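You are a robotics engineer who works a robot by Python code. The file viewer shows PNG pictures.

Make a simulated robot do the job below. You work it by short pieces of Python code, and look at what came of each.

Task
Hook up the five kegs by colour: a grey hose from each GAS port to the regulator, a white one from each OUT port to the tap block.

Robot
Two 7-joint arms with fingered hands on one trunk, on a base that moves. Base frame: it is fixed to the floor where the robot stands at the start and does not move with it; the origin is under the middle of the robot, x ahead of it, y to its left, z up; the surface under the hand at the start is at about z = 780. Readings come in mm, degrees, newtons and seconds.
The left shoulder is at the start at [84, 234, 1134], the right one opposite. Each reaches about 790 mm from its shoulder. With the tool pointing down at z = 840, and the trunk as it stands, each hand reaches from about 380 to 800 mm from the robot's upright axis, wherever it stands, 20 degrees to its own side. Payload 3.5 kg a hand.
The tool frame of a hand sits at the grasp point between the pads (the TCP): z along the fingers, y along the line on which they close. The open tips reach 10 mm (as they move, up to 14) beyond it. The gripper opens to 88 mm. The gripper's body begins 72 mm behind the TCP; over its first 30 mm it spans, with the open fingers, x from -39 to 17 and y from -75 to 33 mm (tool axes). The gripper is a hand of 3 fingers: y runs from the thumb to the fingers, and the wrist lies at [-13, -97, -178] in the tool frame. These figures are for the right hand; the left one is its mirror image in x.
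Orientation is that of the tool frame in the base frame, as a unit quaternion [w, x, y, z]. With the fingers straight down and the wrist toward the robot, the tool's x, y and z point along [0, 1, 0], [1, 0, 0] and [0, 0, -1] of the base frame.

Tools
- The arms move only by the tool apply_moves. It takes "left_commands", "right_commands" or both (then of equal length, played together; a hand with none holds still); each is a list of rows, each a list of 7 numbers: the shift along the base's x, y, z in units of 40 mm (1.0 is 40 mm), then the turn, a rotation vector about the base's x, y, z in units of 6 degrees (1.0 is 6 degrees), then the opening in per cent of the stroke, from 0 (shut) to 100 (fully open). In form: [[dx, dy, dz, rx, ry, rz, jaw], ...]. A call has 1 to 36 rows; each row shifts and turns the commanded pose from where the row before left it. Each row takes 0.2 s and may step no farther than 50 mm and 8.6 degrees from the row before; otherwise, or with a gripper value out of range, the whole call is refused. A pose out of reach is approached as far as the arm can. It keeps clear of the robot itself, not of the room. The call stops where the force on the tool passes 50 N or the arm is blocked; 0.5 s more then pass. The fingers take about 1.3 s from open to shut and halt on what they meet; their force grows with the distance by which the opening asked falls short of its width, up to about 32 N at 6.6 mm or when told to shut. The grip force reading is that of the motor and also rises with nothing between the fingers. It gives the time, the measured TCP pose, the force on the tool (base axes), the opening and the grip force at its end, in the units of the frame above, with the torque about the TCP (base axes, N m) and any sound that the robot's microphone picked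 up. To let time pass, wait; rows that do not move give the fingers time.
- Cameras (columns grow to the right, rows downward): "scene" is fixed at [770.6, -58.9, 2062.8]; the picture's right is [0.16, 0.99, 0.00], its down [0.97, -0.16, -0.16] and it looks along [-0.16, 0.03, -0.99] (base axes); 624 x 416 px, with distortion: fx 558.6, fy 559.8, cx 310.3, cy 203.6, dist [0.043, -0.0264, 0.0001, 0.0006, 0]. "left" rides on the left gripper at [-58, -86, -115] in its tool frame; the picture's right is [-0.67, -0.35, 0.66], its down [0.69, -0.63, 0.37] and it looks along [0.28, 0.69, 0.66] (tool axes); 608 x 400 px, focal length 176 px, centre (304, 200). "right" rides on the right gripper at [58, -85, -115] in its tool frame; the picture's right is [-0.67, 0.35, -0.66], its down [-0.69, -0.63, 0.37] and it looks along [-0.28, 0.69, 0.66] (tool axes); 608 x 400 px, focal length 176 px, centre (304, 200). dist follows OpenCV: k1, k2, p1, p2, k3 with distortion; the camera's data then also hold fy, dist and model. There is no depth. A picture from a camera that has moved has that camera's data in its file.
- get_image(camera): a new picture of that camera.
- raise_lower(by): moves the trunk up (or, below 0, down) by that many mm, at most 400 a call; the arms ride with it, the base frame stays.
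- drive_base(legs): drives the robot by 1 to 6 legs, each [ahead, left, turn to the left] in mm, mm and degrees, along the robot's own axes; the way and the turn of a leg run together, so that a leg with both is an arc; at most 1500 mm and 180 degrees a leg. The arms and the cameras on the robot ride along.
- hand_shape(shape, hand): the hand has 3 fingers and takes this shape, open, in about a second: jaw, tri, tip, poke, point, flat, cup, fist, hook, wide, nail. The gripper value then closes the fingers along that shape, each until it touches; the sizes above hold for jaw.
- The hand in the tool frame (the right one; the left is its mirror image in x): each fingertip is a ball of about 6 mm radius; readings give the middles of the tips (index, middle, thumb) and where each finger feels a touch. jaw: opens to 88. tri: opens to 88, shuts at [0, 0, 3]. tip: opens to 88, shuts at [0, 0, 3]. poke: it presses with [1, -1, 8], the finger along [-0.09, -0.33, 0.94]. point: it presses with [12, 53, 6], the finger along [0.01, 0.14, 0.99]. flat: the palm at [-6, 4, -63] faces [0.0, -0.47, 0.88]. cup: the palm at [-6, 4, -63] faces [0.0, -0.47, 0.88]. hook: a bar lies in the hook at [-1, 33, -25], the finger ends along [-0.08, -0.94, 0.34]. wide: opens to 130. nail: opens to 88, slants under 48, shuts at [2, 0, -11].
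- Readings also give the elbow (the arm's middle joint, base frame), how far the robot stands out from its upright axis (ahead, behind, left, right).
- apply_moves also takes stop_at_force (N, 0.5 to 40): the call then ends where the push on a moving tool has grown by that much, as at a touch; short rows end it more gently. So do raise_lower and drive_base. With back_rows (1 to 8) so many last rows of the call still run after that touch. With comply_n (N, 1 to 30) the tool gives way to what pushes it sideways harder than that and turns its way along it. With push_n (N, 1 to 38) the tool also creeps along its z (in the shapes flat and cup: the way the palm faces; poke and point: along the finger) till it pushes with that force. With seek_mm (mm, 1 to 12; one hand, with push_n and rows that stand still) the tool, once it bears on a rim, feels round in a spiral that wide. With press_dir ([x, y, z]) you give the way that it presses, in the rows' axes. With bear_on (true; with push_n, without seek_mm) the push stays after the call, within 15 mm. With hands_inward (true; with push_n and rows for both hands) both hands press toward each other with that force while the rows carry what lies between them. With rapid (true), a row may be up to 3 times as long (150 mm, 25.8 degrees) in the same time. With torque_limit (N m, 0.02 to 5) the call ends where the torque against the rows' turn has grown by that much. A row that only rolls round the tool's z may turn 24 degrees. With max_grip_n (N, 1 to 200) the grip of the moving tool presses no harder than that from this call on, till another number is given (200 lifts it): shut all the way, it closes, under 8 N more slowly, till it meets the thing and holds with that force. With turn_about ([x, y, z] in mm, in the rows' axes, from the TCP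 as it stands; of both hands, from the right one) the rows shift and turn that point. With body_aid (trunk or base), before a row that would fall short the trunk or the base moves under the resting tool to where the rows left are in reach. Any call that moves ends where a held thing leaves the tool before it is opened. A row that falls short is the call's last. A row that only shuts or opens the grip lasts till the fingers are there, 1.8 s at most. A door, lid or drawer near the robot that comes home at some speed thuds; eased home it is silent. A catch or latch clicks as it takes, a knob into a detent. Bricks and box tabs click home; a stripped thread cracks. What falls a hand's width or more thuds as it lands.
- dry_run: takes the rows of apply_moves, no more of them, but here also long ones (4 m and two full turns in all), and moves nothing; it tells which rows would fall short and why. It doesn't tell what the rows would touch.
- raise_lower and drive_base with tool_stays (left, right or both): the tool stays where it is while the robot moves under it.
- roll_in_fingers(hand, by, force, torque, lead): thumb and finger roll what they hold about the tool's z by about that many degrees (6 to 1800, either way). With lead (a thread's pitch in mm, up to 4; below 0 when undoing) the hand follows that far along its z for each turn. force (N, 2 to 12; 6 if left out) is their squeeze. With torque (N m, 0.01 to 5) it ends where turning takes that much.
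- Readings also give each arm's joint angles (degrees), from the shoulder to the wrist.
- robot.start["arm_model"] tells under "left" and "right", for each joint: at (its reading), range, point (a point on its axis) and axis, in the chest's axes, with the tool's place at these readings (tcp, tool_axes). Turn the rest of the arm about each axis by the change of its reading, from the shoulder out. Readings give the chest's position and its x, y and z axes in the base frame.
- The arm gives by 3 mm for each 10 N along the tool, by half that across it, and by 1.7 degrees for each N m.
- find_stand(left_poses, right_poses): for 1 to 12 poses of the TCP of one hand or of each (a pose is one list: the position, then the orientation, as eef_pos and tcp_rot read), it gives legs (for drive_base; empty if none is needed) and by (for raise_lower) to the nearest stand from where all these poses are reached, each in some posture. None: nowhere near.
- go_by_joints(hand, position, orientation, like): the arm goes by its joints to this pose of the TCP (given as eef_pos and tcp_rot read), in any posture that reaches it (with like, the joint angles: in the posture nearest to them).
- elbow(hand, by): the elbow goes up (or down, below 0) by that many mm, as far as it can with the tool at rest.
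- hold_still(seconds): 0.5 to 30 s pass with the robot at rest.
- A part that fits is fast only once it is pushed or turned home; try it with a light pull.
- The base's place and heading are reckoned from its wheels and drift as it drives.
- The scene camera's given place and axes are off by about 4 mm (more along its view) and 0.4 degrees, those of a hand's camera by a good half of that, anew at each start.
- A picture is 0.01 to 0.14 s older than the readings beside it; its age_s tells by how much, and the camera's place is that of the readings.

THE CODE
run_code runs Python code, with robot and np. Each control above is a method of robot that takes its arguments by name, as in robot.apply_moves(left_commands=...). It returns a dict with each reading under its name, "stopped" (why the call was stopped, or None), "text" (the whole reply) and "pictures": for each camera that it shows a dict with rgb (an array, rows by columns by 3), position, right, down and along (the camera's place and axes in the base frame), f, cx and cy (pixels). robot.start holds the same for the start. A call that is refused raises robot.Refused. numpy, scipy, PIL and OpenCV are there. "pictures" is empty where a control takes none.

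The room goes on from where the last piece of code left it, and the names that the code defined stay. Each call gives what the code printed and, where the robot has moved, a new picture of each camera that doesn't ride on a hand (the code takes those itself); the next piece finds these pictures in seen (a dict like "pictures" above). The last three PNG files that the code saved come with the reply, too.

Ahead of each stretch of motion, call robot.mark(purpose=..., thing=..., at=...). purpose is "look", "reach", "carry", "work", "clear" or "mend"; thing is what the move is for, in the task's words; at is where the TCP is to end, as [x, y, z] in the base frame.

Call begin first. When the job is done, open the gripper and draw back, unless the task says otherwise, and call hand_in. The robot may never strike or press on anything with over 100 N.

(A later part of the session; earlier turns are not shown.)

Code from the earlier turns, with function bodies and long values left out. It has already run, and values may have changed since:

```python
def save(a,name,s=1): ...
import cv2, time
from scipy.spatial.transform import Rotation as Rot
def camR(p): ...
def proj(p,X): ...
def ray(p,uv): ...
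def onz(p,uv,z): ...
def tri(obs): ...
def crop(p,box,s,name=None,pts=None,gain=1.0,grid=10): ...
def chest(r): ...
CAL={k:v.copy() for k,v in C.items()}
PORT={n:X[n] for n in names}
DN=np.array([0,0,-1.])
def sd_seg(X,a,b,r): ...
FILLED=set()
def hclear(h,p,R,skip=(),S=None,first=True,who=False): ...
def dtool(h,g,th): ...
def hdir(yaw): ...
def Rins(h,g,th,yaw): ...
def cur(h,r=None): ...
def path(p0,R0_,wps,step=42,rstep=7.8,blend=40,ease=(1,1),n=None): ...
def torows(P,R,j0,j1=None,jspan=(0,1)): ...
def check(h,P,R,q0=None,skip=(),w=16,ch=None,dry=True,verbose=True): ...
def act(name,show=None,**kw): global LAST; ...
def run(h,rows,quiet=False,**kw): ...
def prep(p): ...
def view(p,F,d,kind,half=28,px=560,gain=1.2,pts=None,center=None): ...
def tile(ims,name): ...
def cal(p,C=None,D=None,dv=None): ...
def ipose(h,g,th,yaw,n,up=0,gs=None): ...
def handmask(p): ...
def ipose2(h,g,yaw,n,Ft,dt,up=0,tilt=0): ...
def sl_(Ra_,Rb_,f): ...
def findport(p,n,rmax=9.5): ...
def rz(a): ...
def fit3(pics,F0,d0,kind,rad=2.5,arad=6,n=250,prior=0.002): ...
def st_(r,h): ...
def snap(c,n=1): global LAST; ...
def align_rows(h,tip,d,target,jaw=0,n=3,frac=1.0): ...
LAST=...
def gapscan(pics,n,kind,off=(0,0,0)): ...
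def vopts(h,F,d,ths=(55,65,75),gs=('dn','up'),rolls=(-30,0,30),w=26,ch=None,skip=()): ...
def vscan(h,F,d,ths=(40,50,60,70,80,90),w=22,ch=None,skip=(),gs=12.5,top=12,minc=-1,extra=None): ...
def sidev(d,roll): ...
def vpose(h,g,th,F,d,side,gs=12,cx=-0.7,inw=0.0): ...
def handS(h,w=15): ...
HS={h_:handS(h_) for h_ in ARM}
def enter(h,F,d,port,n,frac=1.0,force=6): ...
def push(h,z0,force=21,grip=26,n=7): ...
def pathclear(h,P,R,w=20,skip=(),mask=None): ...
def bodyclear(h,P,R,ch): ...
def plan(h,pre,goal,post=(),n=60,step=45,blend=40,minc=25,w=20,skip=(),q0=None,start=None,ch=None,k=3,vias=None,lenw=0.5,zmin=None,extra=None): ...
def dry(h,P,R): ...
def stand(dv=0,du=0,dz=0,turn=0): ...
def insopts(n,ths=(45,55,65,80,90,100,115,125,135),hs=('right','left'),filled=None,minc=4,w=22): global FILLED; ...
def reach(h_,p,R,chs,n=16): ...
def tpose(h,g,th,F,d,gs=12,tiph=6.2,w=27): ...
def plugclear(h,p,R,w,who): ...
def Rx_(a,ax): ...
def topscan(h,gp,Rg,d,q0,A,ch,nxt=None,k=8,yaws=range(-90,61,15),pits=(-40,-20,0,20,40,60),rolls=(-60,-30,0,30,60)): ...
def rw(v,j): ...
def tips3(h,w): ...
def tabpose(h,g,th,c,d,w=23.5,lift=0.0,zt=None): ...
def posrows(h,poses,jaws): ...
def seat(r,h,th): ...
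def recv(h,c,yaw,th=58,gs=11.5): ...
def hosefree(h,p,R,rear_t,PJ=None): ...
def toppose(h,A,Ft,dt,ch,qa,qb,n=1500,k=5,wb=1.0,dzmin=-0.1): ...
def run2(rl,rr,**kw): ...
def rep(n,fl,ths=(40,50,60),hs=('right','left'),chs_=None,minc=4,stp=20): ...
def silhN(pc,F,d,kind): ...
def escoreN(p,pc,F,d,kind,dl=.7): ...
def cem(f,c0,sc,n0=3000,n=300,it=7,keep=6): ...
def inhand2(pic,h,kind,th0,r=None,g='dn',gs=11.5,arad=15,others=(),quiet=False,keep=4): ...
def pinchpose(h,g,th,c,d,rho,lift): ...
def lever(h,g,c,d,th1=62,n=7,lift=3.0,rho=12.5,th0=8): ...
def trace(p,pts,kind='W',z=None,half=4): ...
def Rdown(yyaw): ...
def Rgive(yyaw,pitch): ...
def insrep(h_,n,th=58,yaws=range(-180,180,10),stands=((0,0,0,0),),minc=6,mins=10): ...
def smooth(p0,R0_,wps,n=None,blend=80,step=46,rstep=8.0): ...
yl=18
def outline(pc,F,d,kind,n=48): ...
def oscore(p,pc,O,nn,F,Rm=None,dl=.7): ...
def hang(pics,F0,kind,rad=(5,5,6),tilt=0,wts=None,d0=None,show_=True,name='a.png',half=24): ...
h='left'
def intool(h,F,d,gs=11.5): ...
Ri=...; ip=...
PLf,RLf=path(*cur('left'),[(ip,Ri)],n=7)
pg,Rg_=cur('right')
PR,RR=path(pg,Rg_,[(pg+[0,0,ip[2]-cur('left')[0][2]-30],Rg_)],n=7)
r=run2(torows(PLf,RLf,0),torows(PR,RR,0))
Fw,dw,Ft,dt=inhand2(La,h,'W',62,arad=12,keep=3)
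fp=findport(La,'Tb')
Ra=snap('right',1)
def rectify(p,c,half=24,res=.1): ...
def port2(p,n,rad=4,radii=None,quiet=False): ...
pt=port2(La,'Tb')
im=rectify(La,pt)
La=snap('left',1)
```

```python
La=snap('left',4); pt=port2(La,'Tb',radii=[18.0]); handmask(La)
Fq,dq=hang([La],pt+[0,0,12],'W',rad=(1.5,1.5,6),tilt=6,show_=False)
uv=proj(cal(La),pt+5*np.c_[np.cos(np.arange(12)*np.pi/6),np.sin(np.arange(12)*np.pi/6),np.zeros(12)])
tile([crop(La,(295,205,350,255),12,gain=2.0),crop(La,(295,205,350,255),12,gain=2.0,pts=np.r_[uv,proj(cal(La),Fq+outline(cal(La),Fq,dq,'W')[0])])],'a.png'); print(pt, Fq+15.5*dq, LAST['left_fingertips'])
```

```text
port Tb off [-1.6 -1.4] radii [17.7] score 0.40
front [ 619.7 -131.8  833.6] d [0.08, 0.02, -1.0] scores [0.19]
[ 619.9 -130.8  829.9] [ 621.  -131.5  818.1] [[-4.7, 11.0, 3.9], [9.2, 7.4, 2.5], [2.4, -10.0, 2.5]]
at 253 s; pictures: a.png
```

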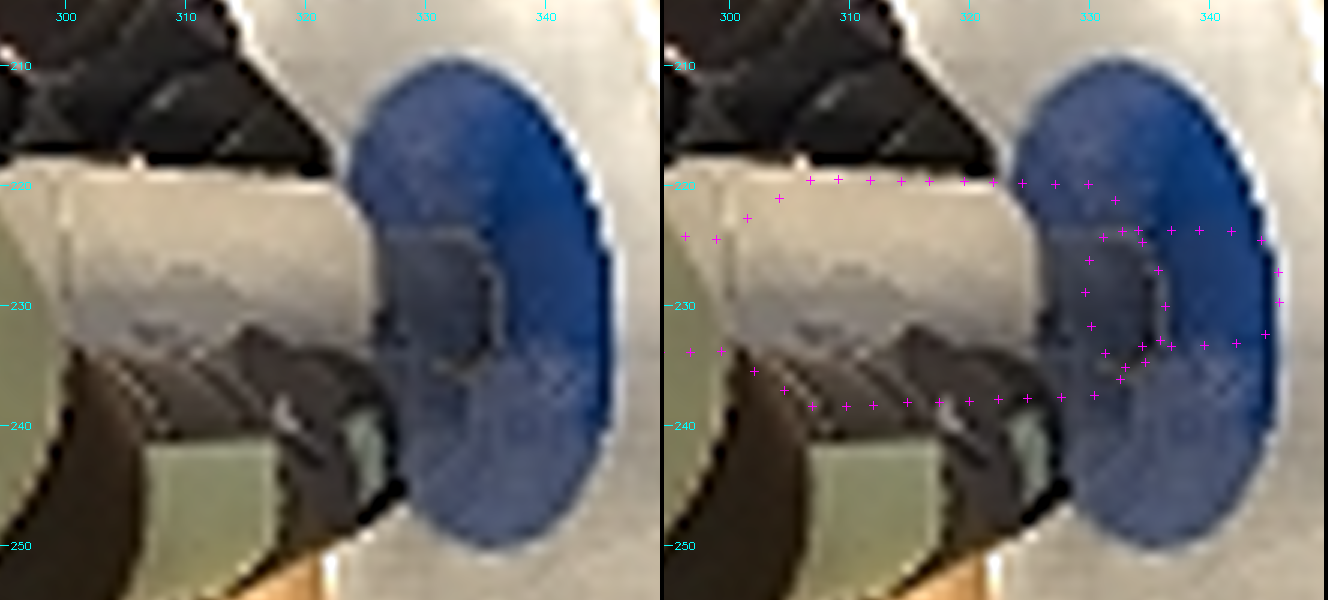

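```python
r=run(h,[rw([0,0,0],30),rw([0,0,11],30),rw([0,0,11],30)],quiet=True); st_(r,h)
La=snap('left',3); handmask(La); pt=port2(La,'Tb',radii=[18.0])
def standing(pic,pt,kind,others=(),dep=(2,15),name='a.png'):
    """plug standing in the port pt: fit height and lean"""
    pics=[pic]+list(others); pcs=[cal(p) for p in pics]; F0=pt+[0,0,8.]; Os=[]
    for pc in pcs:
        O,nn=outline(pc,F0,DN.astype(float),kind,n=90); k=O[:,2]>-0.5; Os.append((O[k],nn[k]))
    def f(X,dl):
        Rm=Rot.from_rotvec(np.radians(np.c_[X[:,1:3],0*X[:,0]])).as_matrix(); d=Rm@DN; Fs=pt+np.c_[X[:,3:5],0*X[:,0]]-d*(15.5-X[:,:1])
        return -sum(oscore(p,pc,O,nn,Fs,Rm,dl) for p,pc,(O,nn) in zip(pics,pcs,Os))+.004*((X[:,1:3]/5)**2).sum(1)+.004*((X[:,3:5]/.6)**2).sum(1)
    s,x=cem(f,np.array([np.mean(dep),0,0,0,0]),np.array([(dep[1]-dep[0])/2,8,8,.8,.8]),keep=4); d=Rot.from_rotvec(np.radians([x[1],x[2],0])).apply(DN); F=pt+[x[3],x[4],0]-d*(15.5-x[0])
    print('standing: depth %.1f lean %.1f %.1f score %.2f'%(x[0],x[1],x[2],-s)); standing.depth=x[0]
    if name: tile([view(p,F,d,kind,half=30,px=540,gain=1.6) for p in pics],name)
    return F,d
Fq,dq=standing(La,pt,'W'); intool(h,Fq,dq,26)
```

```text
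t 254.3 None pos [621.7, -130.7, 869.4] F [-0.1, -0.3, 0.3] w 25.5 gf 0.1 touch None 
port Tb off [-0.4 -1.3] radii [18.] score 0.47
standing: depth 1.9 lean -5.4 0.9 score 0.29
plug in tool: along 23.1 out -0.5 y -3.7 theta 59.3
at 254 s; pictures: scene, a.png
```

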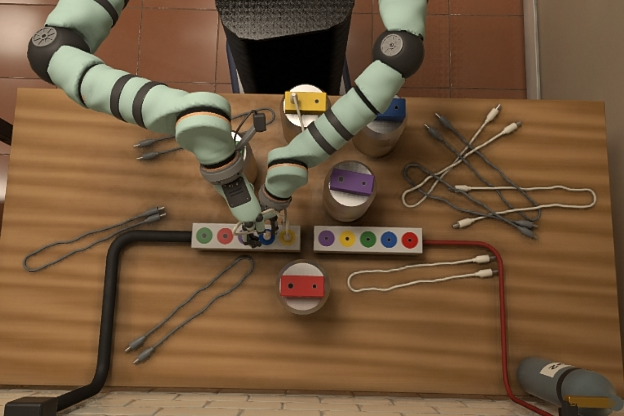

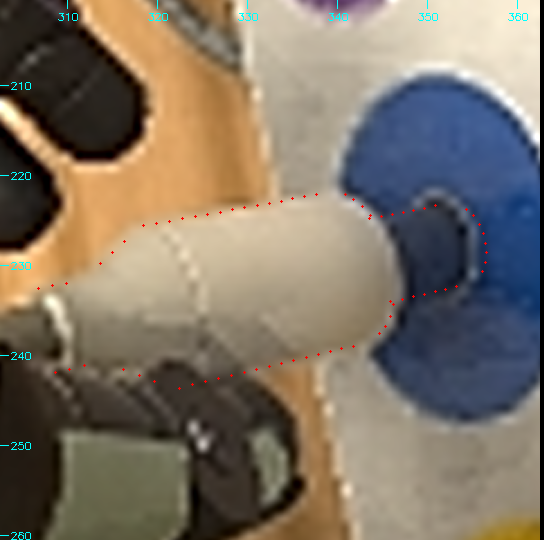

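```python
robot.mark(purpose='work',thing='push the plug into the blue port of the tap block',at=[621.,-131.,856.])
r=run(h,[rw(-0.5*hdir(yl)+[0,0,2],30),rw([0,0,0],0)],max_grip_n=24,quiet=True); st_(r,h); print(r['left_fingertips']); La=snap('left',1); zz=r['left_eef_pos'][2]
r=run(h,[rw([0,0,-2.5],0)]*8,stop_at_force=22,quiet=True); st_(r,h); print(r['left_fingertips'],'went',zz-r['left_eef_pos'][2]); Lb=snap('left',2)
tile([crop(La,(295,200,365,260),8,gain=1.6),crop(Lb,(295,200,365,260),8,gain=1.6)],'a.png')
```

```text
t 255.6 None pos [621.8, -131.1, 869.3] F [0.5, -0.7, 0.4] w 9.3 gf 7.7 touch [[-3.9, 4.4, 3.8], [5.8, 2.0, 4.9], [-1.5, -9.5, 2.5]] 
[[-4.7, 10.3, 4.8], [8.9, 6.2, 4.2], [-0.4, -15.7, 1.8]]
t 257.9 None pos [622.3, -131.6, 857.1] F [0.7, 1.9, 17.6] w 4.9 gf 24.1 touch [[-5.2, 7.1, 3.6], [6.3, 0.5, -0.2], [0.4, -6.5, 2.3]] snap
[[-6.0, 9.6, 4.3], [8.9, 0.8, 1.0], [1.9, -10.1, 0.5]] went 12.199999999999932
at 258 s; pictures: scene, a.png
```

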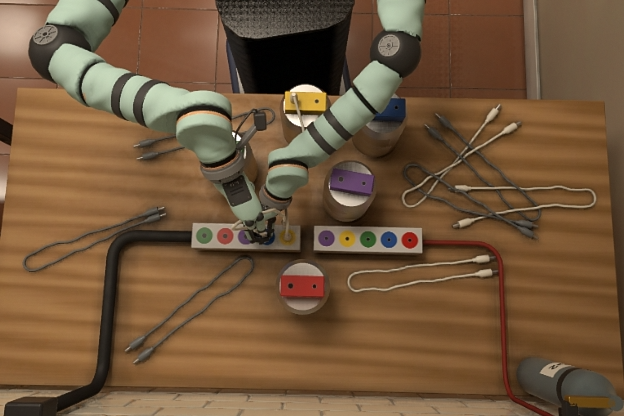

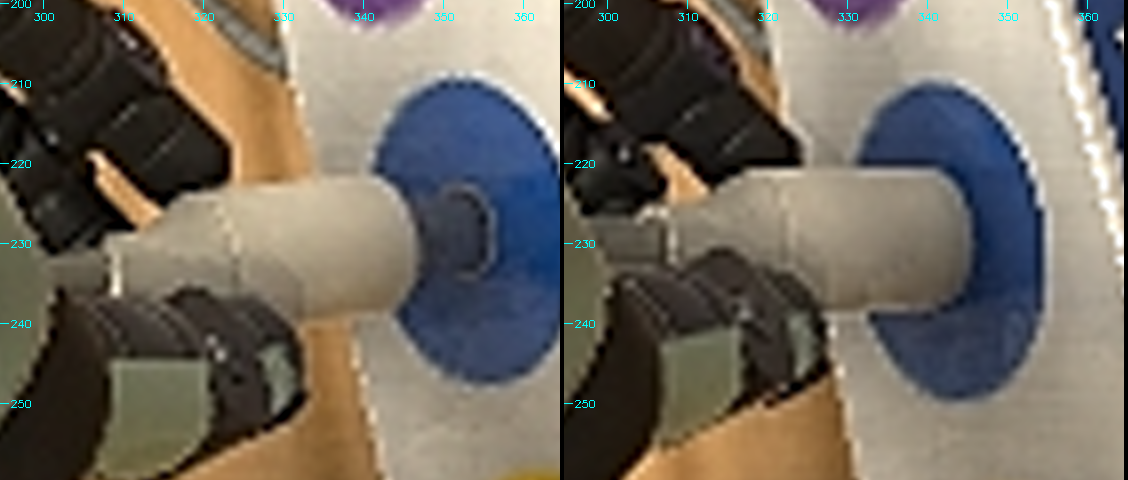

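```python
FILLED.add('Tb'); ch=chest(LAST); p0,R0_=cur('left')
for yl2 in (-25,-40,-55):
    B=np.array([510,-110,886.]); pl_,Rl=recv('left',B,yl2,gs=15); pre=pl_-60*hdir(yl2)+[0,0,45]
    print(yl2,hclear('left',pl_,Rl,S=handS('left',30),first=False,who=True),hclear('left',pre,Rl,S=handS('left',30),first=False,who=True))
    for yk in (-40,-70):
        ipl,Ril=ipose('left','dn',60,yk,'bO',gs=15,up=30)
        plan('left',[(p0-22*hdir(yl)+[0,0,22],R0_),(p0-55*hdir(yl)+[0,0,90],R0_)],[(pre,Rl)],post=[(pl_,Rl),(pl_+[-20,30,170],Rl),(ipl+[0,0,30],Ril),(ipl-[0,0,30],Ril)],n=40,minc=25,k=1,skip=('Tb',)); print('     end',plan.qend.round())
```

```text
-25 (-3.7, 'kegg', [-5.0, 35.0, -28.0]) (15.0, 'kegg', [10.0, 36.0, -17.0])
  cand 26 score 0 rows 12 margin 14/14 arm 62 viol 4 dq 15 j6 33 err 0 [95, 40, -85, 106, 91, -35, -27]
     end [ 76.  79. -66. 120. 143. -59. -80.]
  cand 3 score -29 rows 10 margin 0/0 arm 62 viol 6 dq 29 j6 33 err 4 [94, 40, -85, 106, 91, -35, -27]
     end [  58.   54.  -32.  104.  158. -116.  -70.]
-40 (-0.8, 'kegg', [10.0, 36.0, -17.0]) (33.0, 'plugyO', [7.0, 5.0, -83.0])
  cand 24 score 9 rows 13 margin 16/16 arm 62 viol 0 dq 16 j6 33 err 0 [84, 40, -72, 98, 118, -51, -62]
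     end [ 71.  77. -59. 120. 141. -63. -76.]
  cand 16 score -4 rows 15 margin 4/4 arm 61 viol 0 dq 13 j6 5 err 0 [125, 32, -127, 98, 23, 26, 20]
     end [ 133.   57. -143.  104.  -16.   71.   -7.]
-55 (-6.7, 'kegp', [-60.0, -89.0, -119.0]) (33.3, 'kegy', [-5.0, 35.0, -28.0])
  cand 4 score 9 rows 15 margin 17/17 arm 51 viol 0 dq 15 j6 33 err 0 [79, 35, -63, 86, 134, -73, -79]
     end [ 66.  76. -53. 120. 140. -66. -73.]
  cand 25 score 12 rows 23 margin 27/27 arm 46 viol 0 dq 10 j6 4 err 0 [112, 36, -112, 86, -19, 46, 32]
     end [ 118.   67. -120.  105.  -36.   73.   10.]
at 258 s; pictures: none, as the robot has not moved
```

```python
out=[]
for x in range(500,600,10):
    for y in range(-170,-60,10):
        for yw in (-25,-35,-45,-55):
            p,R=recv('left',[x,y,886.],yw,gs=15); S=handS('left',30); c=min(hclear('left',p,R,S=S),hclear('left',p-50*hdir(yw)+[0,0,45],R,S=S)); out.append((round(c,1),x,y,yw))
out.sort(reverse=True); print(out[:12])
```

```text
[(np.float64(28.6), 540, -90, -25), (np.float64(27.6), 520, -80, -25), (np.float64(26.8), 590, -170, -55), (np.float64(25.7), 580, -170, -55), (np.float64(25.3), 510, -70, -25), (np.float64(25.2), 530, -80, -25), (np.float64(25.0), 590, -170, -45), (np.float64(24.2), 510, -80, -35), (np.float64(24.0), 550, -100, -25), (np.float64(23.4), 530, -90, -25), (np.float64(23.3), 510, -80, -25), (np.float64(23.0), 580, -160, -55)]
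at 258 s; pictures: none, as the robot has not moved
```

```python
yl2=-30; B=np.array([528,-82,886.]); pl_,Rl=recv('left',B,yl2,gs=15); pre=pl_-55*hdir(yl2)+[0,0,50]; ipl,Ril=ipose('left','dn',60,-45,'bO',gs=15,up=30)
PLf,RLf=plan('left',[(p0-22*hdir(yl)+[0,0,25],R0_),(p0-55*hdir(yl)+[0,0,90],R0_)],[(pre,Rl)],post=[(pl_,Rl),(pl_+[-20,30,170],Rl),(ipl+[0,0,30],Ril),(ipl-[0,0,30],Ril)],n=40,minc=25,k=2,skip=('Tb',))
pg,Rg_=cur('right'); Rgv=Rgive(45,10); pin=np.array([578,-124,1153.]); PR,RR=smooth(pg,Rg_,[(pin,Rgv)],n=13); check('right',PR,RR)
if dry('left',*plan.full):
    robot.mark(purpose='reach',thing='second plug of the white hose',at=[float(v) for v in pl_])
    r=run('left',[rw([0,0,1.5],34)]+torows(PLf,RLf,34))
    r=run('right',torows(PR,RR,0)); r=act('hold_still',seconds=5)
    Ra=snap('right',1); La=snap('left',1); Sa=snap('scene',1)
    c0=cur('right')[0]+65*hdir(140)-[0,0,269]
    tile([view(p_,c0,DN,'W',half=40,px=400) for p_ in (La,Ra,Sa)],'a.png'); crop(La,(0,0,608,400),2,'b.png',grid=50)
```

```text
cand 33 score 5 rows 11 margin 11/11 arm 62 viol 0 dq 17 j6 33 err 0 [88, 44, -77, 101, 109, -43, -50]
  cand 40 score 5 rows 13 margin 12/12 arm 62 viol 0 dq 13 j6 33 err 0 [86, 43, -74, 101, 108, -45, -49]
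rows 13 hand clear (195.8, 'kegr', [5.0, 32.0, -17.0]) at 0 | sim err 0 margin 51 arm clear 140@0 minJ6 76 end [ 91.  62. -51.  91. 113. -77.  29.] elbow [ 313. -414. 1203.]
  dry: every row is in reach
  dry: every row is in reach
left t 260.9 stopped None pos [478.1, -52.7, 950.0] F [0.0, -0.6, 0.2] T [-0.04, 0.03, -0.01] w 28.9 gf 0.0 
   q [86.8, 44.1, -75.7, 103.2, 107.0, -44.1, -47.6] elbow [357.3, 344.1, 1138.7]
   left joints allow a turn about the tool's z of : [270.0, -140.0]
right t 263.8 stopped None pos [577.6, -123.8, 1152.3] F [0.3, -0.7, -1.6] T [-0.01, -0.01, 0.01] w 0.0 gf 12.1 
   q [91.1, 62.7, -50.4, 93.6, 113.2, -76.4, 30.4] elbow [309.5, -416.5, 1202.5]
   right joints allow a turn about the tool's z of : [130.0, -70.0]
at 269 s; pictures: scene, a.png, b.png
```

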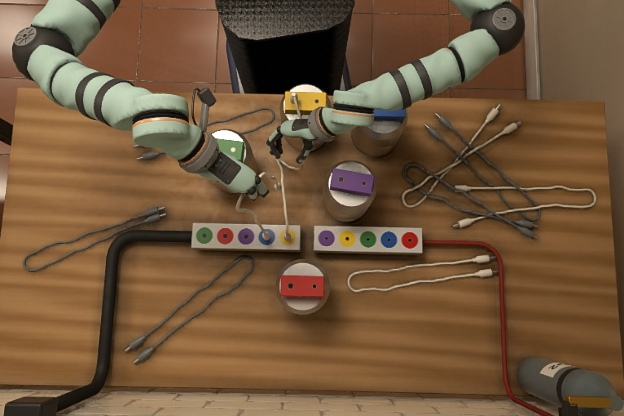

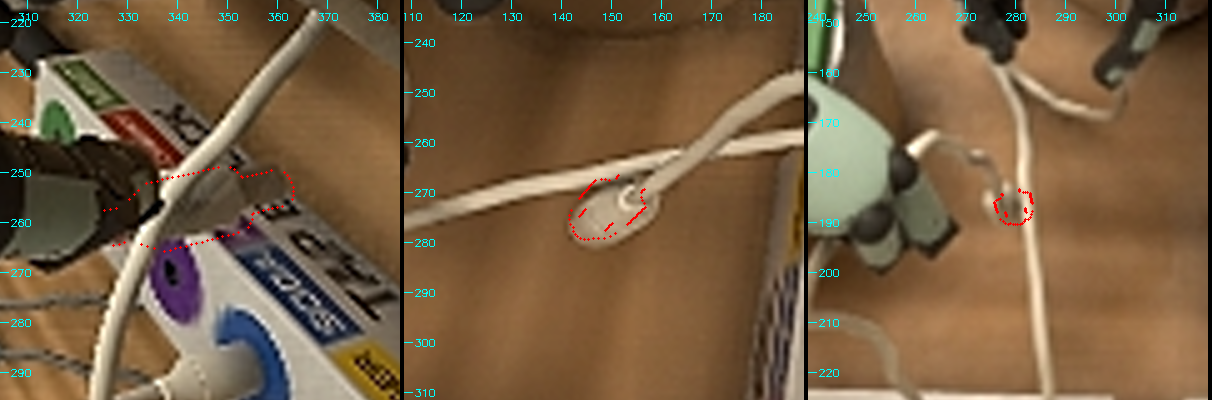

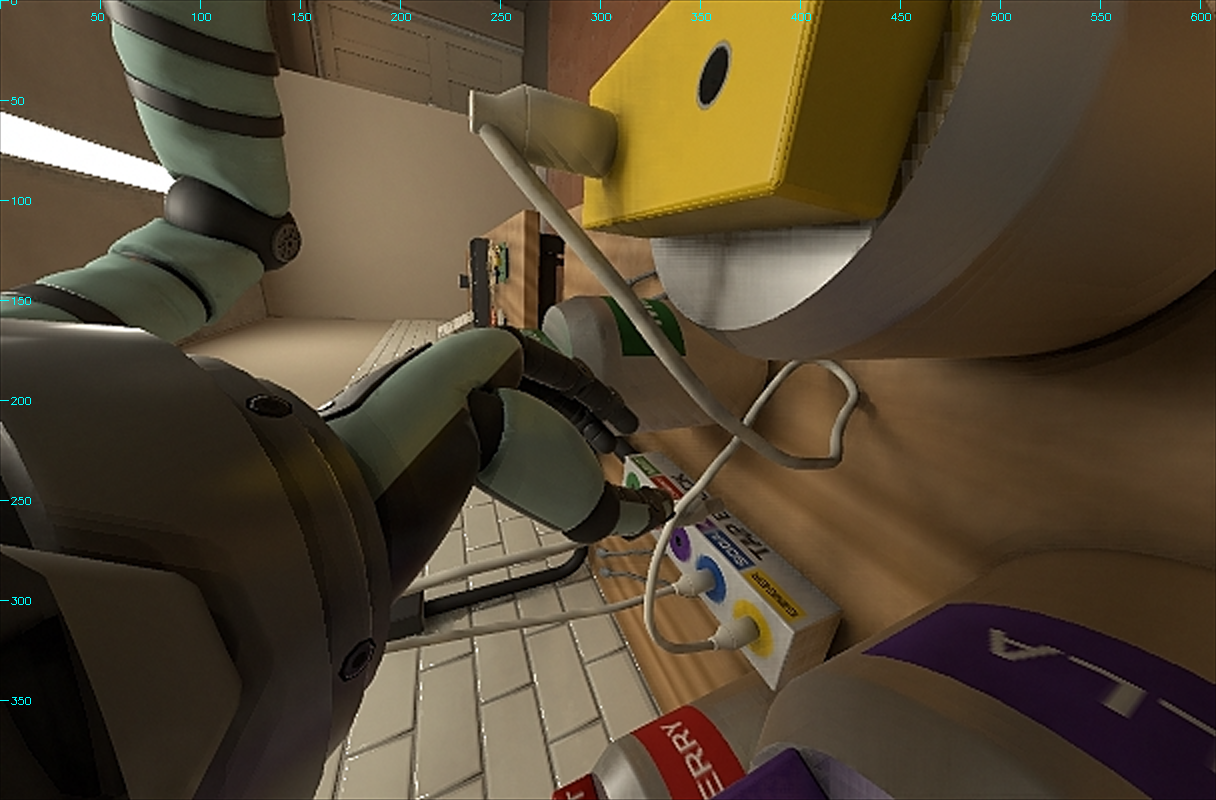

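```python
def curve3(pa,ua,pb,ub):
    """3D points of a curve seen as polyline ua in pa, ub in pb: for each point of ub the nearest crossing with ua"""
    A_,B_=cal(pa),cal(pb); ua=np.array(ua,float); t=np.linspace(0,len(ua)-1,300); U=np.c_[np.interp(t,np.arange(len(ua)),ua[:,0]),np.interp(t,np.arange(len(ua)),ua[:,1])]; out=[]
    for u in ub:
        dd=ray(B_,u); s=np.arange(30,700,.5); X=np.array(B_['position'])+s[:,None]*dd/np.linalg.norm(dd); D=np.linalg.norm(proj(A_,X)[:,None]-U[None],axis=2).min(1); out.append(np.r_[X[D.argmin()],D.min()])
    return np.array(out)
print(curve3(Sa,[(277,158),(281,166),(282,175),(282,190),(284,210),(286,232)],La,np.array([(715,637),(680,650),(652,635),(650,590),(665,540),(690,500),(745,425),(790,368)])/2).round())
handmask(La); Fh,dh=hang([Sa,Ra,La],c0+[1,-3,0],'W',tilt=5)
```

```text
[[624. -83. 865.   1.]
 [623. -84. 893.   0.]
 [601. -81. 916.   0.]
 [568. -79. 920.   0.]
 [538. -77. 912.   0.]
 [515. -75. 898.   0.]
 [475. -73. 862.   0.]
 [443. -81. 820.   2.]]
front [527.5 -84.8 883.9] d [-0.06, 0.1, -0.99] scores [0.31, 0.36, 0.32]
at 269 s; pictures: a.png
```

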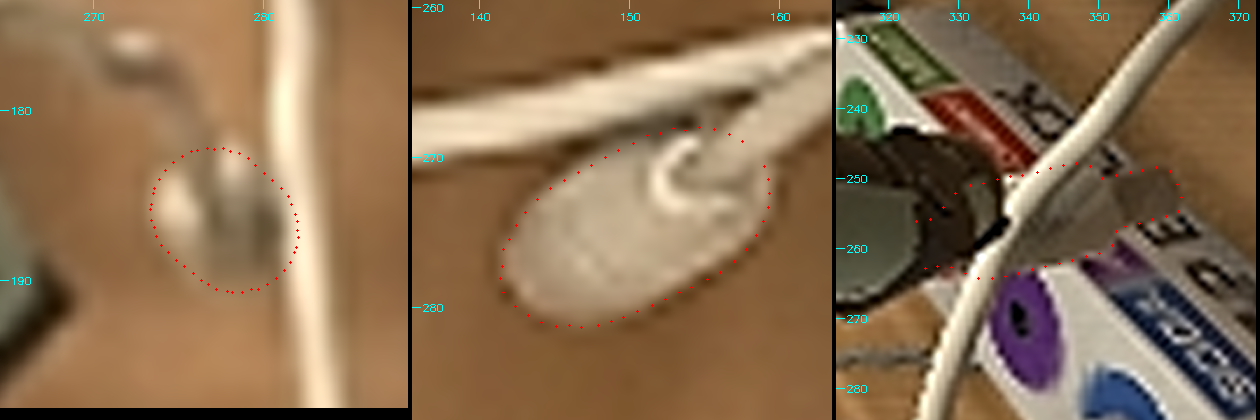

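```python
B=np.array([560,-137,892.])
for yw in (-25,-35,-45):
    p,R=recv('left',B,yw,gs=15); S=handS('left',30); X_=S[:,:3]@R.T+p; arch=np.array([[623,-84,893],[601,-81,916],[568,-79,920],[538,-77,912],[515,-75,898],[475,-73,862.]])
    print(yw,hclear('left',p,R,S=S,who=True),'arch',min((sd_seg(X_,a_,b_,2.5)-S[:,3]).min() for a_,b_ in zip(arch[:-1],arch[1:])).round())
yl2=-35; pl_,Rl=recv('left',B,yl2,gs=15); pre=pl_-35*hdir(yl2)+[0,0,55]
pg,Rg_=cur('right'); PR,RR=smooth(pg,Rg_,[(pg+[33,-52,8],Rg_)],n=11)
p0,R0_=cur('left'); PLf,RLf=path(p0,R0_,[(p0+[10,-20,18],R0_),(pre,Rl)],n=8); check('left',PLf,RLf)
robot.mark(purpose='mend',thing='second plug of the white hose, moved clear of the yellow hose',at=[float(v) for v in pl_])
r=run2([rw([0,0,0],34)]*3+torows(PLf,RLf,34),torows(PR,RR,0)); r=act('hold_still',seconds=6)
fr=[snap('right',1) for i in range(4)]; Ra=fr[-1]; La=snap('left',1); Sa=snap('scene',1); handmask(La)
Fh,dh=hang([Sa,Ra,La],B,'W',rad=(7,7,7))
tile([crop(f,(135,260,165,290),7,gain=1.2) for f in fr],'b.png')
```

```text
-25 (14.7, 'kegg', [-4.0, 34.0, -51.0]) arch 17.0
-35 (12.7, 'kegp', [-60.0, -89.0, -119.0]) arch 16.0
-45 (-0.6, 'kegp', [-60.0, -89.0, -119.0]) arch 15.0
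rows 8 hand clear (18.4, 'kegg', [-5.0, 32.0, -17.0]) at 7 | sim err 0 margin 42 arm clear 100@0 minJ6 45 end [ 89.  28. -70.  78. 122. -55. -64.] elbow [ 376.  262. 1126.]
  dry: every row is in reach
front [ 559.8 -130.1  882.8] d [0.0, 0.0, -1.0] scores [0.09, 0.13, 0.37]
at 278 s; pictures: scene, a.png, b.png
```

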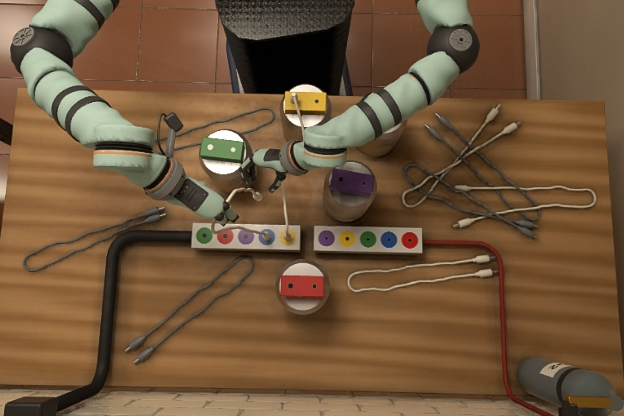

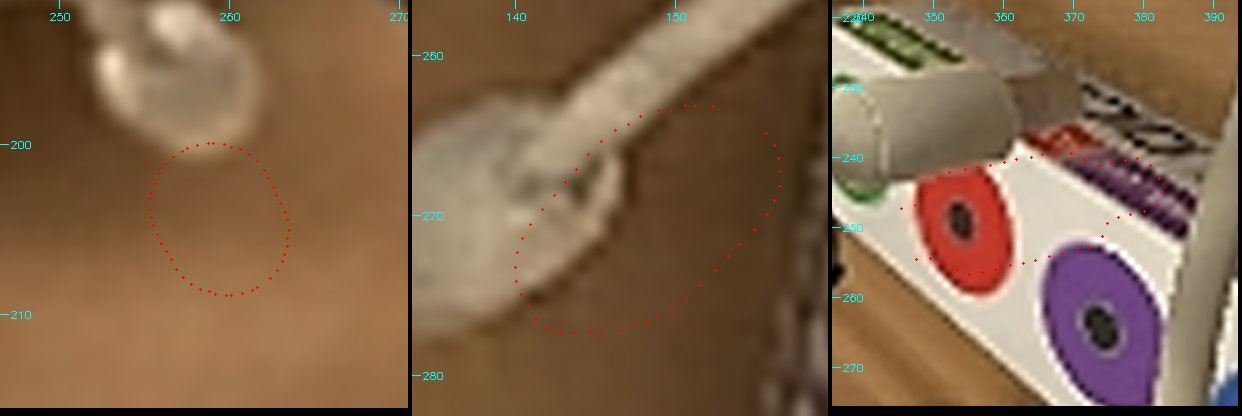

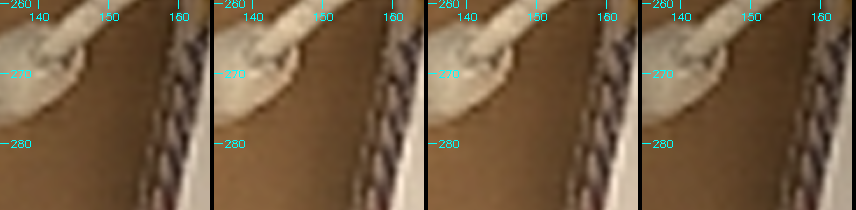

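```python
c0,e=tri([(cal(Sa),(257,196.5)),(cal(Ra),(138,270)),(cal(La),(350,234))]); print(c0,e)
Fh,dh=hang([Sa,Ra,La],c0-[0,0,11],'W')
for yw in (-25,-30,-35,-40):
    p,R=recv('left',Fh,yw,gs=15); S=handS('left',30); X_=S[:,:3]@R.T+p
    print(yw,hclear('left',p,R,S=S,who=True),'arch',min((sd_seg(X_,a_,b_,2.5)-S[:,3]).min() for a_,b_ in zip(arch[:-1],arch[1:])).round())
print(cur('left')[0],LAST['right_force'])
```

```text
[ 544.5 -131.5  909.4] [array([ 0.1, -0.3]), array([-1.2,  0.7]), array([0.1, 1.8])]
front [ 543.7 -131.6  900.1] d [0.0, 0.0, -1.0] scores [0.33, 0.29, 0.32]
-25 (4.9, 'kegg', [6.0, 25.0, -74.0]) arch 17.0
-30 (6.0, 'kegg', [-5.0, 35.0, -28.0]) arch 17.0
-35 (6.3, 'kegg', [-5.0, 35.0, -28.0]) arch 17.0
-40 (7.0, 'kegg', [-5.0, 35.0, -28.0]) arch 17.0
[ 530.5 -115.3  961.6] [0.1, 0.1, -1.0]
at 278 s; pictures: a.png
```

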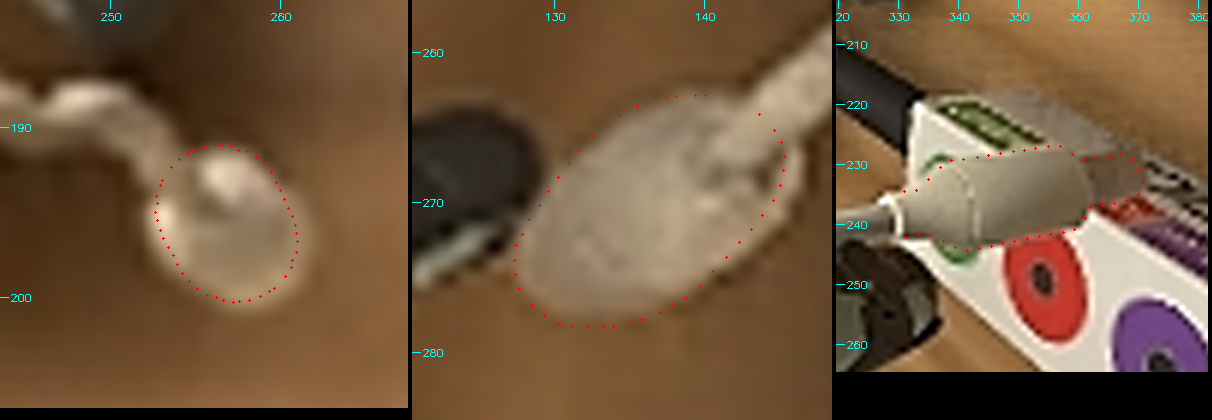

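```python
ALL=[La,Ra]
_snap=snap
def snap(c,n=1):
    p=_snap(c,n); ALL.append(p); return p
def recv(h,c,yaw,th=58,gs=15,out=1.3):
    R=Rins(h,'dn',th,yaw); return np.array(c,float)+[0,0,gs]-out*hdir(yaw)-3*R[:,2],R
h='left'; yl2=-35; pl_,Rl=recv(h,Fh,yl2)
robot.mark(purpose='reach',thing='second plug of the white hose',at=[float(v) for v in pl_])
P,R=path(*cur(h),[(pl_-10*hdir(yl2)+[0,0,8],Rl),(pl_,Rl)],n=6,blend=10)
r=run(h,torows(P,R,34),quiet=True); st_(r,h); print(pl_)
La=snap('left',2); Ra=snap('right',2); Sa=snap('scene',1); handmask(La); handmask(Ra)
Fh2,dh=hang([La,Ra,Sa],Fh,'W',rad=(3,3,3),wts=[1,.7,.5]); intool(h,Fh2,dh,15); intool(h,Fh,dh,15)
```

```text
t 279.1 None pos [539.8, -131.1, 918.6] F [-0.9, -0.2, -1.0] w 28.9 gf 0.1 touch None 
[ 541.4 -130.   917.6]
front [ 543.1 -132.1  901.7] d [0.0, 0.0, -1.0] scores [0.32, 0.32, 0.32]
plug in tool: along 14.3 out 1.7 y -1.1 theta 58.1
plug in tool: along 16.0 out 1.9 y -1.8 theta 58.1
at 279 s; pictures: scene, a.png
```

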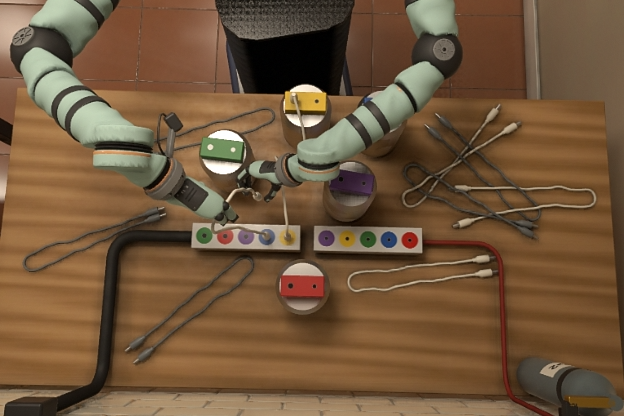

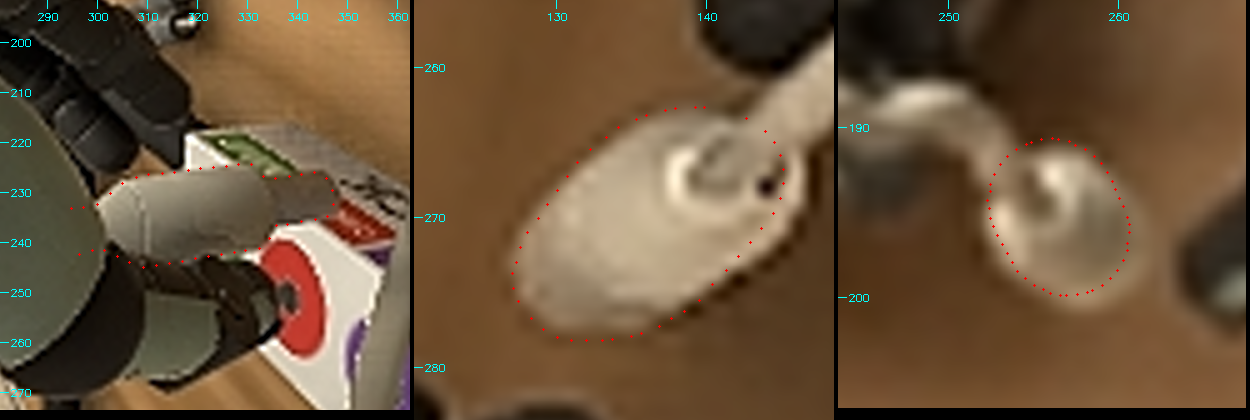

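```python
r=run(h,[rw([0,0,0],0)],max_grip_n=7,quiet=True); st_(r,h); print(r['left_fingertips']); seat(r,h,58)
La=snap('left',1); Fw,dw,Ft,dt=inhand2(La,h,'W',58,gs=15,arad=12,keep=3); tile([view(La,Fw,dw,'W',half=36,px=500)],'a.png')
dtm=(dt+dtool(h,'dn',59)); dtm/=np.linalg.norm(dtm)
ip,Ri=ipose2(h,'dn',-42,'bO',Ft,dtm,up=29); p0,R0_=cur(h)
PLf,RLf=path(p0,R0_,[(p0+[-2,8,120],R0_),(np.array([470,30,1075.]),sl_(R0_,Ri,.6)),(ip+[0,0,25],Ri),(ip,Ri)],step=38,blend=60); check('left',PLf,RLf)
pg,Rg_=cur('right'); PR,RR=path(pg,Rg_,[(pg+[0,10,-10],Rg_),(np.array([545,-55,1110.]),Rg_)],n=len(PLf)-1); check('right',PR,RR)
Tt=PORT['Tb']+[0,0,35]; print('pinch-Tb',np.linalg.norm(PR-Tt,axis=1).round()); print('pinch-plug',np.linalg.norm(PR-PLf-[0,0,20],axis=1).round())
def handgap(PL_,RL_,PR_,RR_):
    A_=np.einsum('nij,kj->nki',RL_,HS['left'][:,:3])+PL_[:,None]; B_=np.einsum('nij,kj->nki',RR_,HS['right'][:,:3])+PR_[:,None]
    return (np.linalg.norm(A_[:,:,None]-B_[:,None],axis=3)-HS['left'][:,3][None,:,None]-HS['right'][:,3][None,None]).min((1,2))
print('hands',handgap(PLf,RLf,PR,RR).round())
```

```text
t 280.4 None pos [539.8, -130.9, 918.9] F [-0.3, -0.3, 0.9] w 7.2 gf 5.1 touch [[-0.8, 4.0, 4.9], [6.9, 6.4, 2.1], [2.1, -8.2, 4.0]] 
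[[-5.4, 6.0, 3.8], [8.9, 10.4, 2.5], [-0.6, -13.2, 3.3]]
t 280.4 gf 5.1 w 7.2 centre [-6.4 -1.5] ridges -5.0 1.1 tips y [  6.   10.4 -13.2]
in hand: along 17.6 out 2.0 y -0.8 theta 73.3 side 2.8 score 0.335 | tip [ 549.3 -138.7  885. ] tilt 15.6 (0.20s)
rows 13 hand clear (7.2, 'kegg', [-5.0, 32.0, -28.0]) at 0 | sim err 0 margin 14 arm clear 77@0 minJ6 54 end [ 79.  77. -60. 118. 148. -73. -68.] elbow [ 255.  476. 1183.]
  dry: every row is in reach
rows 13 hand clear (158.7, 'kegp', [5.0, 32.0, -17.0]) at 13 | sim err 0 margin 41 arm clear 146@12 minJ6 72 end [ 90.  57. -55. 103. 100. -72.  45.] elbow [ 331. -396. 1189.]
  dry: every row is in reach
pinch-Tb [300. 295. 289. 283. 279. 275. 272. 269. 268. 267. 266. 266. 267. 267.]
pinch-plug [237. 220. 186. 146. 119. 114. 125. 141. 161. 183. 207. 230. 245. 244.]
hands [151. 140. 113.  89.  86.  93. 107. 121. 138. 158. 181. 204. 219. 219.]
at 281 s; pictures: scene, a.png
```

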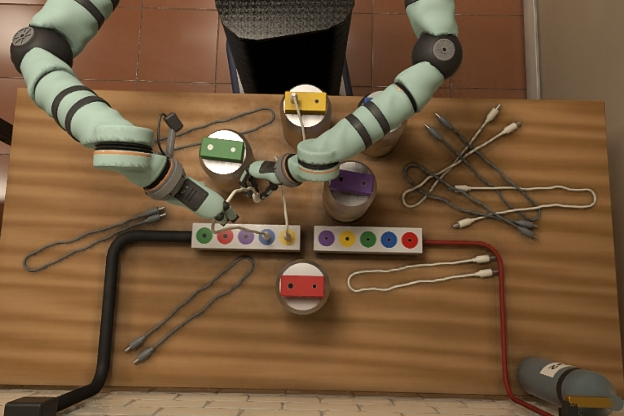

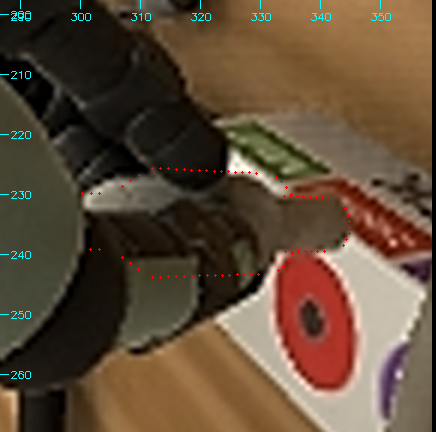

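```python
robot.mark(purpose='mend',thing='second plug of the white hose',at=[544.5,-125.5,918.])
r=run(h,[rw([0,0,0],34),rw(7*hdir(yl2+90)+1.2*hdir(yl2),34)],quiet=True); r=act('hold_still',seconds=3); st_(r,h)
La=snap('left',2); Ra=snap('right',2); Sa=snap('scene',1); handmask(La); handmask(Ra)
Fh2,dh=hang([La,Ra,Sa],Fh,'W',rad=(3,3,3),wts=[.6,1,.7]); intool(h,Fh2,dh,15)
```

```text
t 285.8 None pos [544.1, -126.0, 918.3] F [0.3, 0.0, 0.2] w 29.6 gf 0.0 touch None 
front [ 542.9 -132.7  901.2] d [0.0, 0.0, -1.0] scores [0.32, 0.3, 0.33]
plug in tool: along 14.5 out 1.3 y 6.2 theta 58.1
at 286 s; pictures: scene, a.png
```

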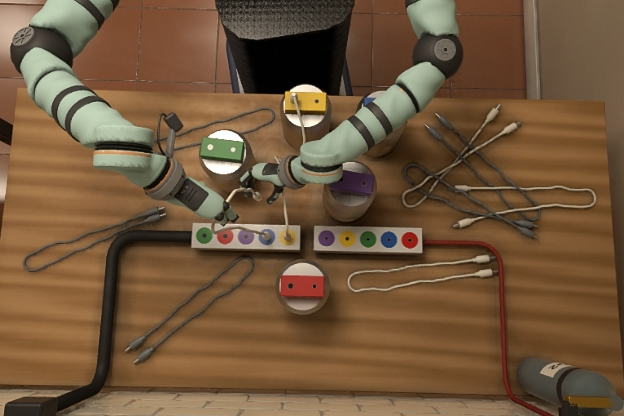

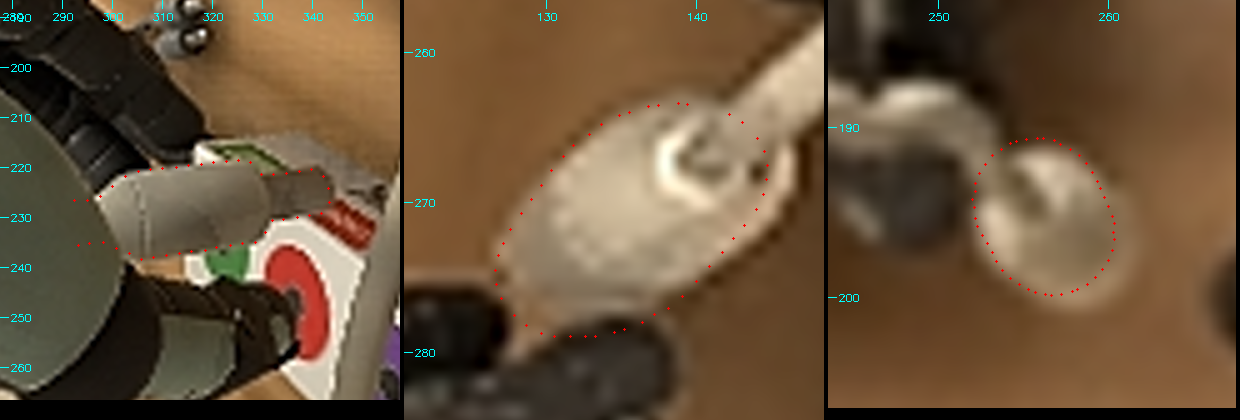

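```python
r=run(h,[rw([0,0,0],0)],max_grip_n=7,quiet=True); st_(r,h); print(r['left_fingertips']); seat(r,h,58)
La=snap('left',1); Fw,dw,Ft,dt=inhand2(La,h,'W',58,gs=15,arad=14,keep=3); Ra=snap('right',1); tile([view(La,Fw,dw,'W',half=36,px=500),view(Ra,Fw,dw,'W',half=25,px=500)],'a.png')
```

```text
t 287.1 None pos [544.1, -126.0, 918.3] F [-0.9, -0.2, 0.3] w 10.2 gf 4.6 touch [[-3.8, 6.0, 4.0], [8.6, 6.2, 2.5], [1.3, -8.3, 4.5]] 
[[-4.6, 11.1, 3.3], [9.9, 11.1, 3.2], [0.0, -13.4, 2.5]]
t 287.1 gf 4.6 w 10.2 centre [-3.7 -0.1] ridges -6.1 0.6 tips y [ 11.1  11.1 -13.4]
in hand: along 12.7 out -1.1 y -0.8 theta 56.1 side -2.5 score 0.320 | tip [ 544.8 -124.2  887.6] tilt 3.0 (0.16s)
at 287 s; pictures: scene, a.png
```

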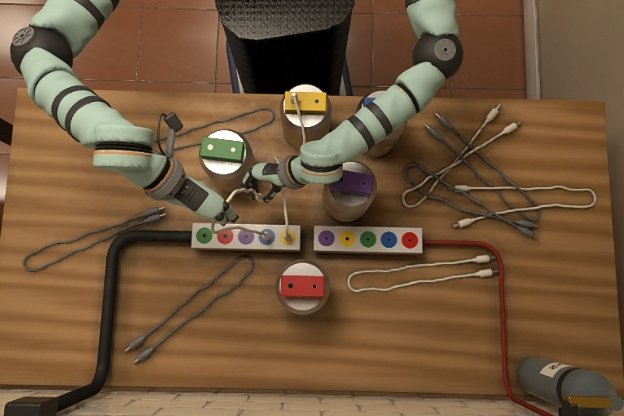

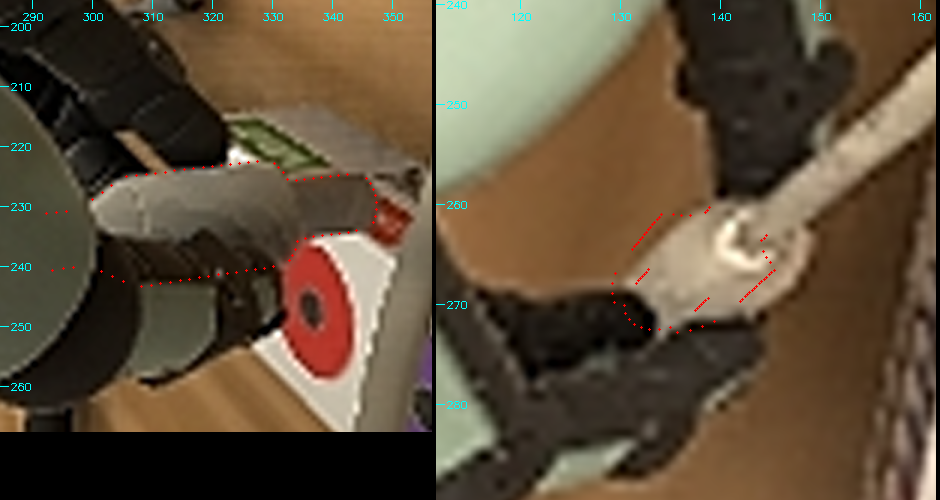

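```python
dtm=(dt+dtool(h,'dn',58)); dtm/=np.linalg.norm(dtm)
ip,Ri=ipose2(h,'dn',-42,'bO',Ft,dtm,up=29); p0,R0_=cur(h)
PLf,RLf=path(p0,R0_,[(p0+[-2,8,85],R0_),(np.array([475,10,1060.]),sl_(R0_,Ri,.6)),(ip+[5,-10,25],Ri),(ip,Ri)],step=34,blend=60); check('left',PLf,RLf)
pg,Rg_=cur('right'); PR,RR=path(pg,Rg_,[(pg+[0,10,-5],Rg_),(np.array([538,-45,1110.]),Rg_)],n=len(PLf)-1)
print('pinch-Tb',np.linalg.norm(PR-Tt,axis=1).round()); print('pinch-plug',np.linalg.norm(PR-PLf-[0,0,20],axis=1).round()); print('hands',handgap(PLf,RLf,PR,RR).round())
robot.mark(purpose='carry',thing='second plug of the white hose to the OUT port of the blue keg',at=[float(v) for v in ip])
r=run2(torows(PLf,RLf,0),torows(PR,RR,0)); st_(r,h); print(r['left_fingertips'],r['left_joint angles']); seat(r,h,58)
La=snap('left',1); Fw,dw,Ft,dt=inhand2(La,h,'W',58,gs=13,arad=14,keep=3); pt=port2(La,'bO')
tile([view(La,Fw,dw,'W',half=45,px=540,pts=pt,center=Fw+12*dw)],'a.png')
```

```text
rows 13 hand clear (13.4, 'kegg', [-5.0, 32.0, -28.0]) at 0 | sim err 0 margin 17 arm clear 75@0 minJ6 55 end [ 70.  79. -54. 120. 146. -65. -79.] elbow [ 238.  490. 1164.]
  dry: every row is in reach
pinch-Tb [300. 296. 291. 286. 282. 278. 275. 273. 271. 270. 270. 271. 272. 272.]
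pinch-plug [238. 222. 191. 160. 140. 135. 137. 146. 160. 177. 195. 214. 226. 229.]
hands [153. 142. 117. 100. 102. 110. 118. 128. 139. 154. 171. 189. 202. 206.]
t 290.8 None pos [412.8, 132.5, 1018.4] F [-0.5, 0.4, -0.6] w 10.8 gf 5.0 touch [[-3.4, 5.7, 2.7], [7.5, 6.0, 3.0], [2.4, -7.5, 2.1]] 
[[-5.0, 10.4, 2.9], [9.2, 9.4, 3.4], [0.1, -12.0, 1.9]] [69.6, 78.6, -53.4, 120.6, 146.1, -65.2, -77.6]
t 290.8 gf 5.0 w 10.8 centre [-3.1 -0.1] ridges -5.8 0.9 tips y [ 10.4   9.4 -12. ]
in hand: along 12.5 out 1.9 y -0.4 theta 57.0 side -1.9 score 0.225 | tip [415.7 130.7 987.8] tilt 0.7 (0.22s)
port bO off [ 0.6 -0.8] radii [5.] score 0.44
at 291 s; pictures: scene, a.png
```

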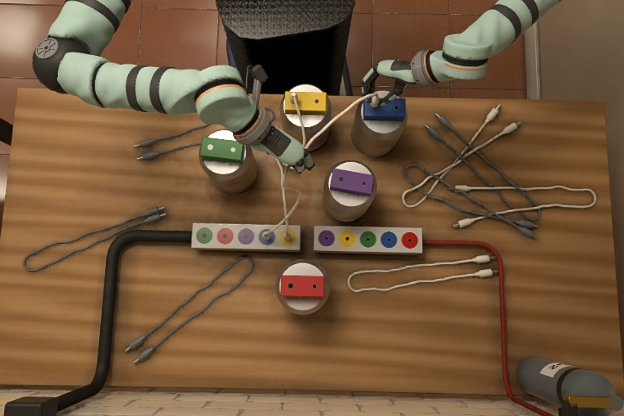

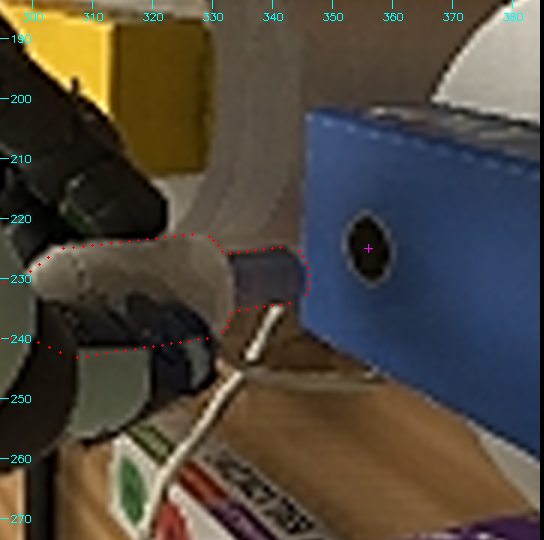

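```python
for p_ in [q for q in ALL if q['name']!='scene']:
    print(p_['name'],(p_['tR'].T@(np.array(p_['position'])-p_['tp'])).round(2),np.degrees(Rot.from_matrix(camR(p_)@p_['tR']).as_rotvec()).round(2),p_['age_s'])
print(CAL)
```

```text
left [ -60.5  -84.8 -114.5] [ 41.7  47.1 130.8] 0.034
right [  58.9  -86.5 -115.3] [  41.5  -46.8 -130.7] 0.034
left [ -59.3  -85.2 -115.2] [ 41.6  46.8 130.8] 0.025
right [  58.9  -86.5 -115.3] [  41.5  -46.8 -130.7] 0.025
left [ -58.9  -85.7 -115. ] [ 41.5  47.  130.8] 0.05
left [ -59.8  -84.7 -114.4] [ 41.7  46.8 130.9] 0.035
right [  58.9  -86.6 -115.2] [  41.5  -46.8 -130.7] 0.034
left [ -59.8  -84.7 -114.4] [ 41.7  46.8 130.9] 0.036
right [  58.9  -86.6 -115.2] [  41.5  -46.8 -130.7] 0.035
left [ -58.   -85.4 -113.6] [ 41.7  46.9 130.9] 0.022
{'scene': array([-1.8, -0.9,  2.7, -0.3, -0.2,  0. ]), 'left': array([-3. ,  1.2, -0.2,  0. ,  0.2,  0. ]), 'right': array([-0.8, -0.8, -1. , -0. ,  0.2, -0. ])}
at 291 s; pictures: none, as the robot has not moved
```

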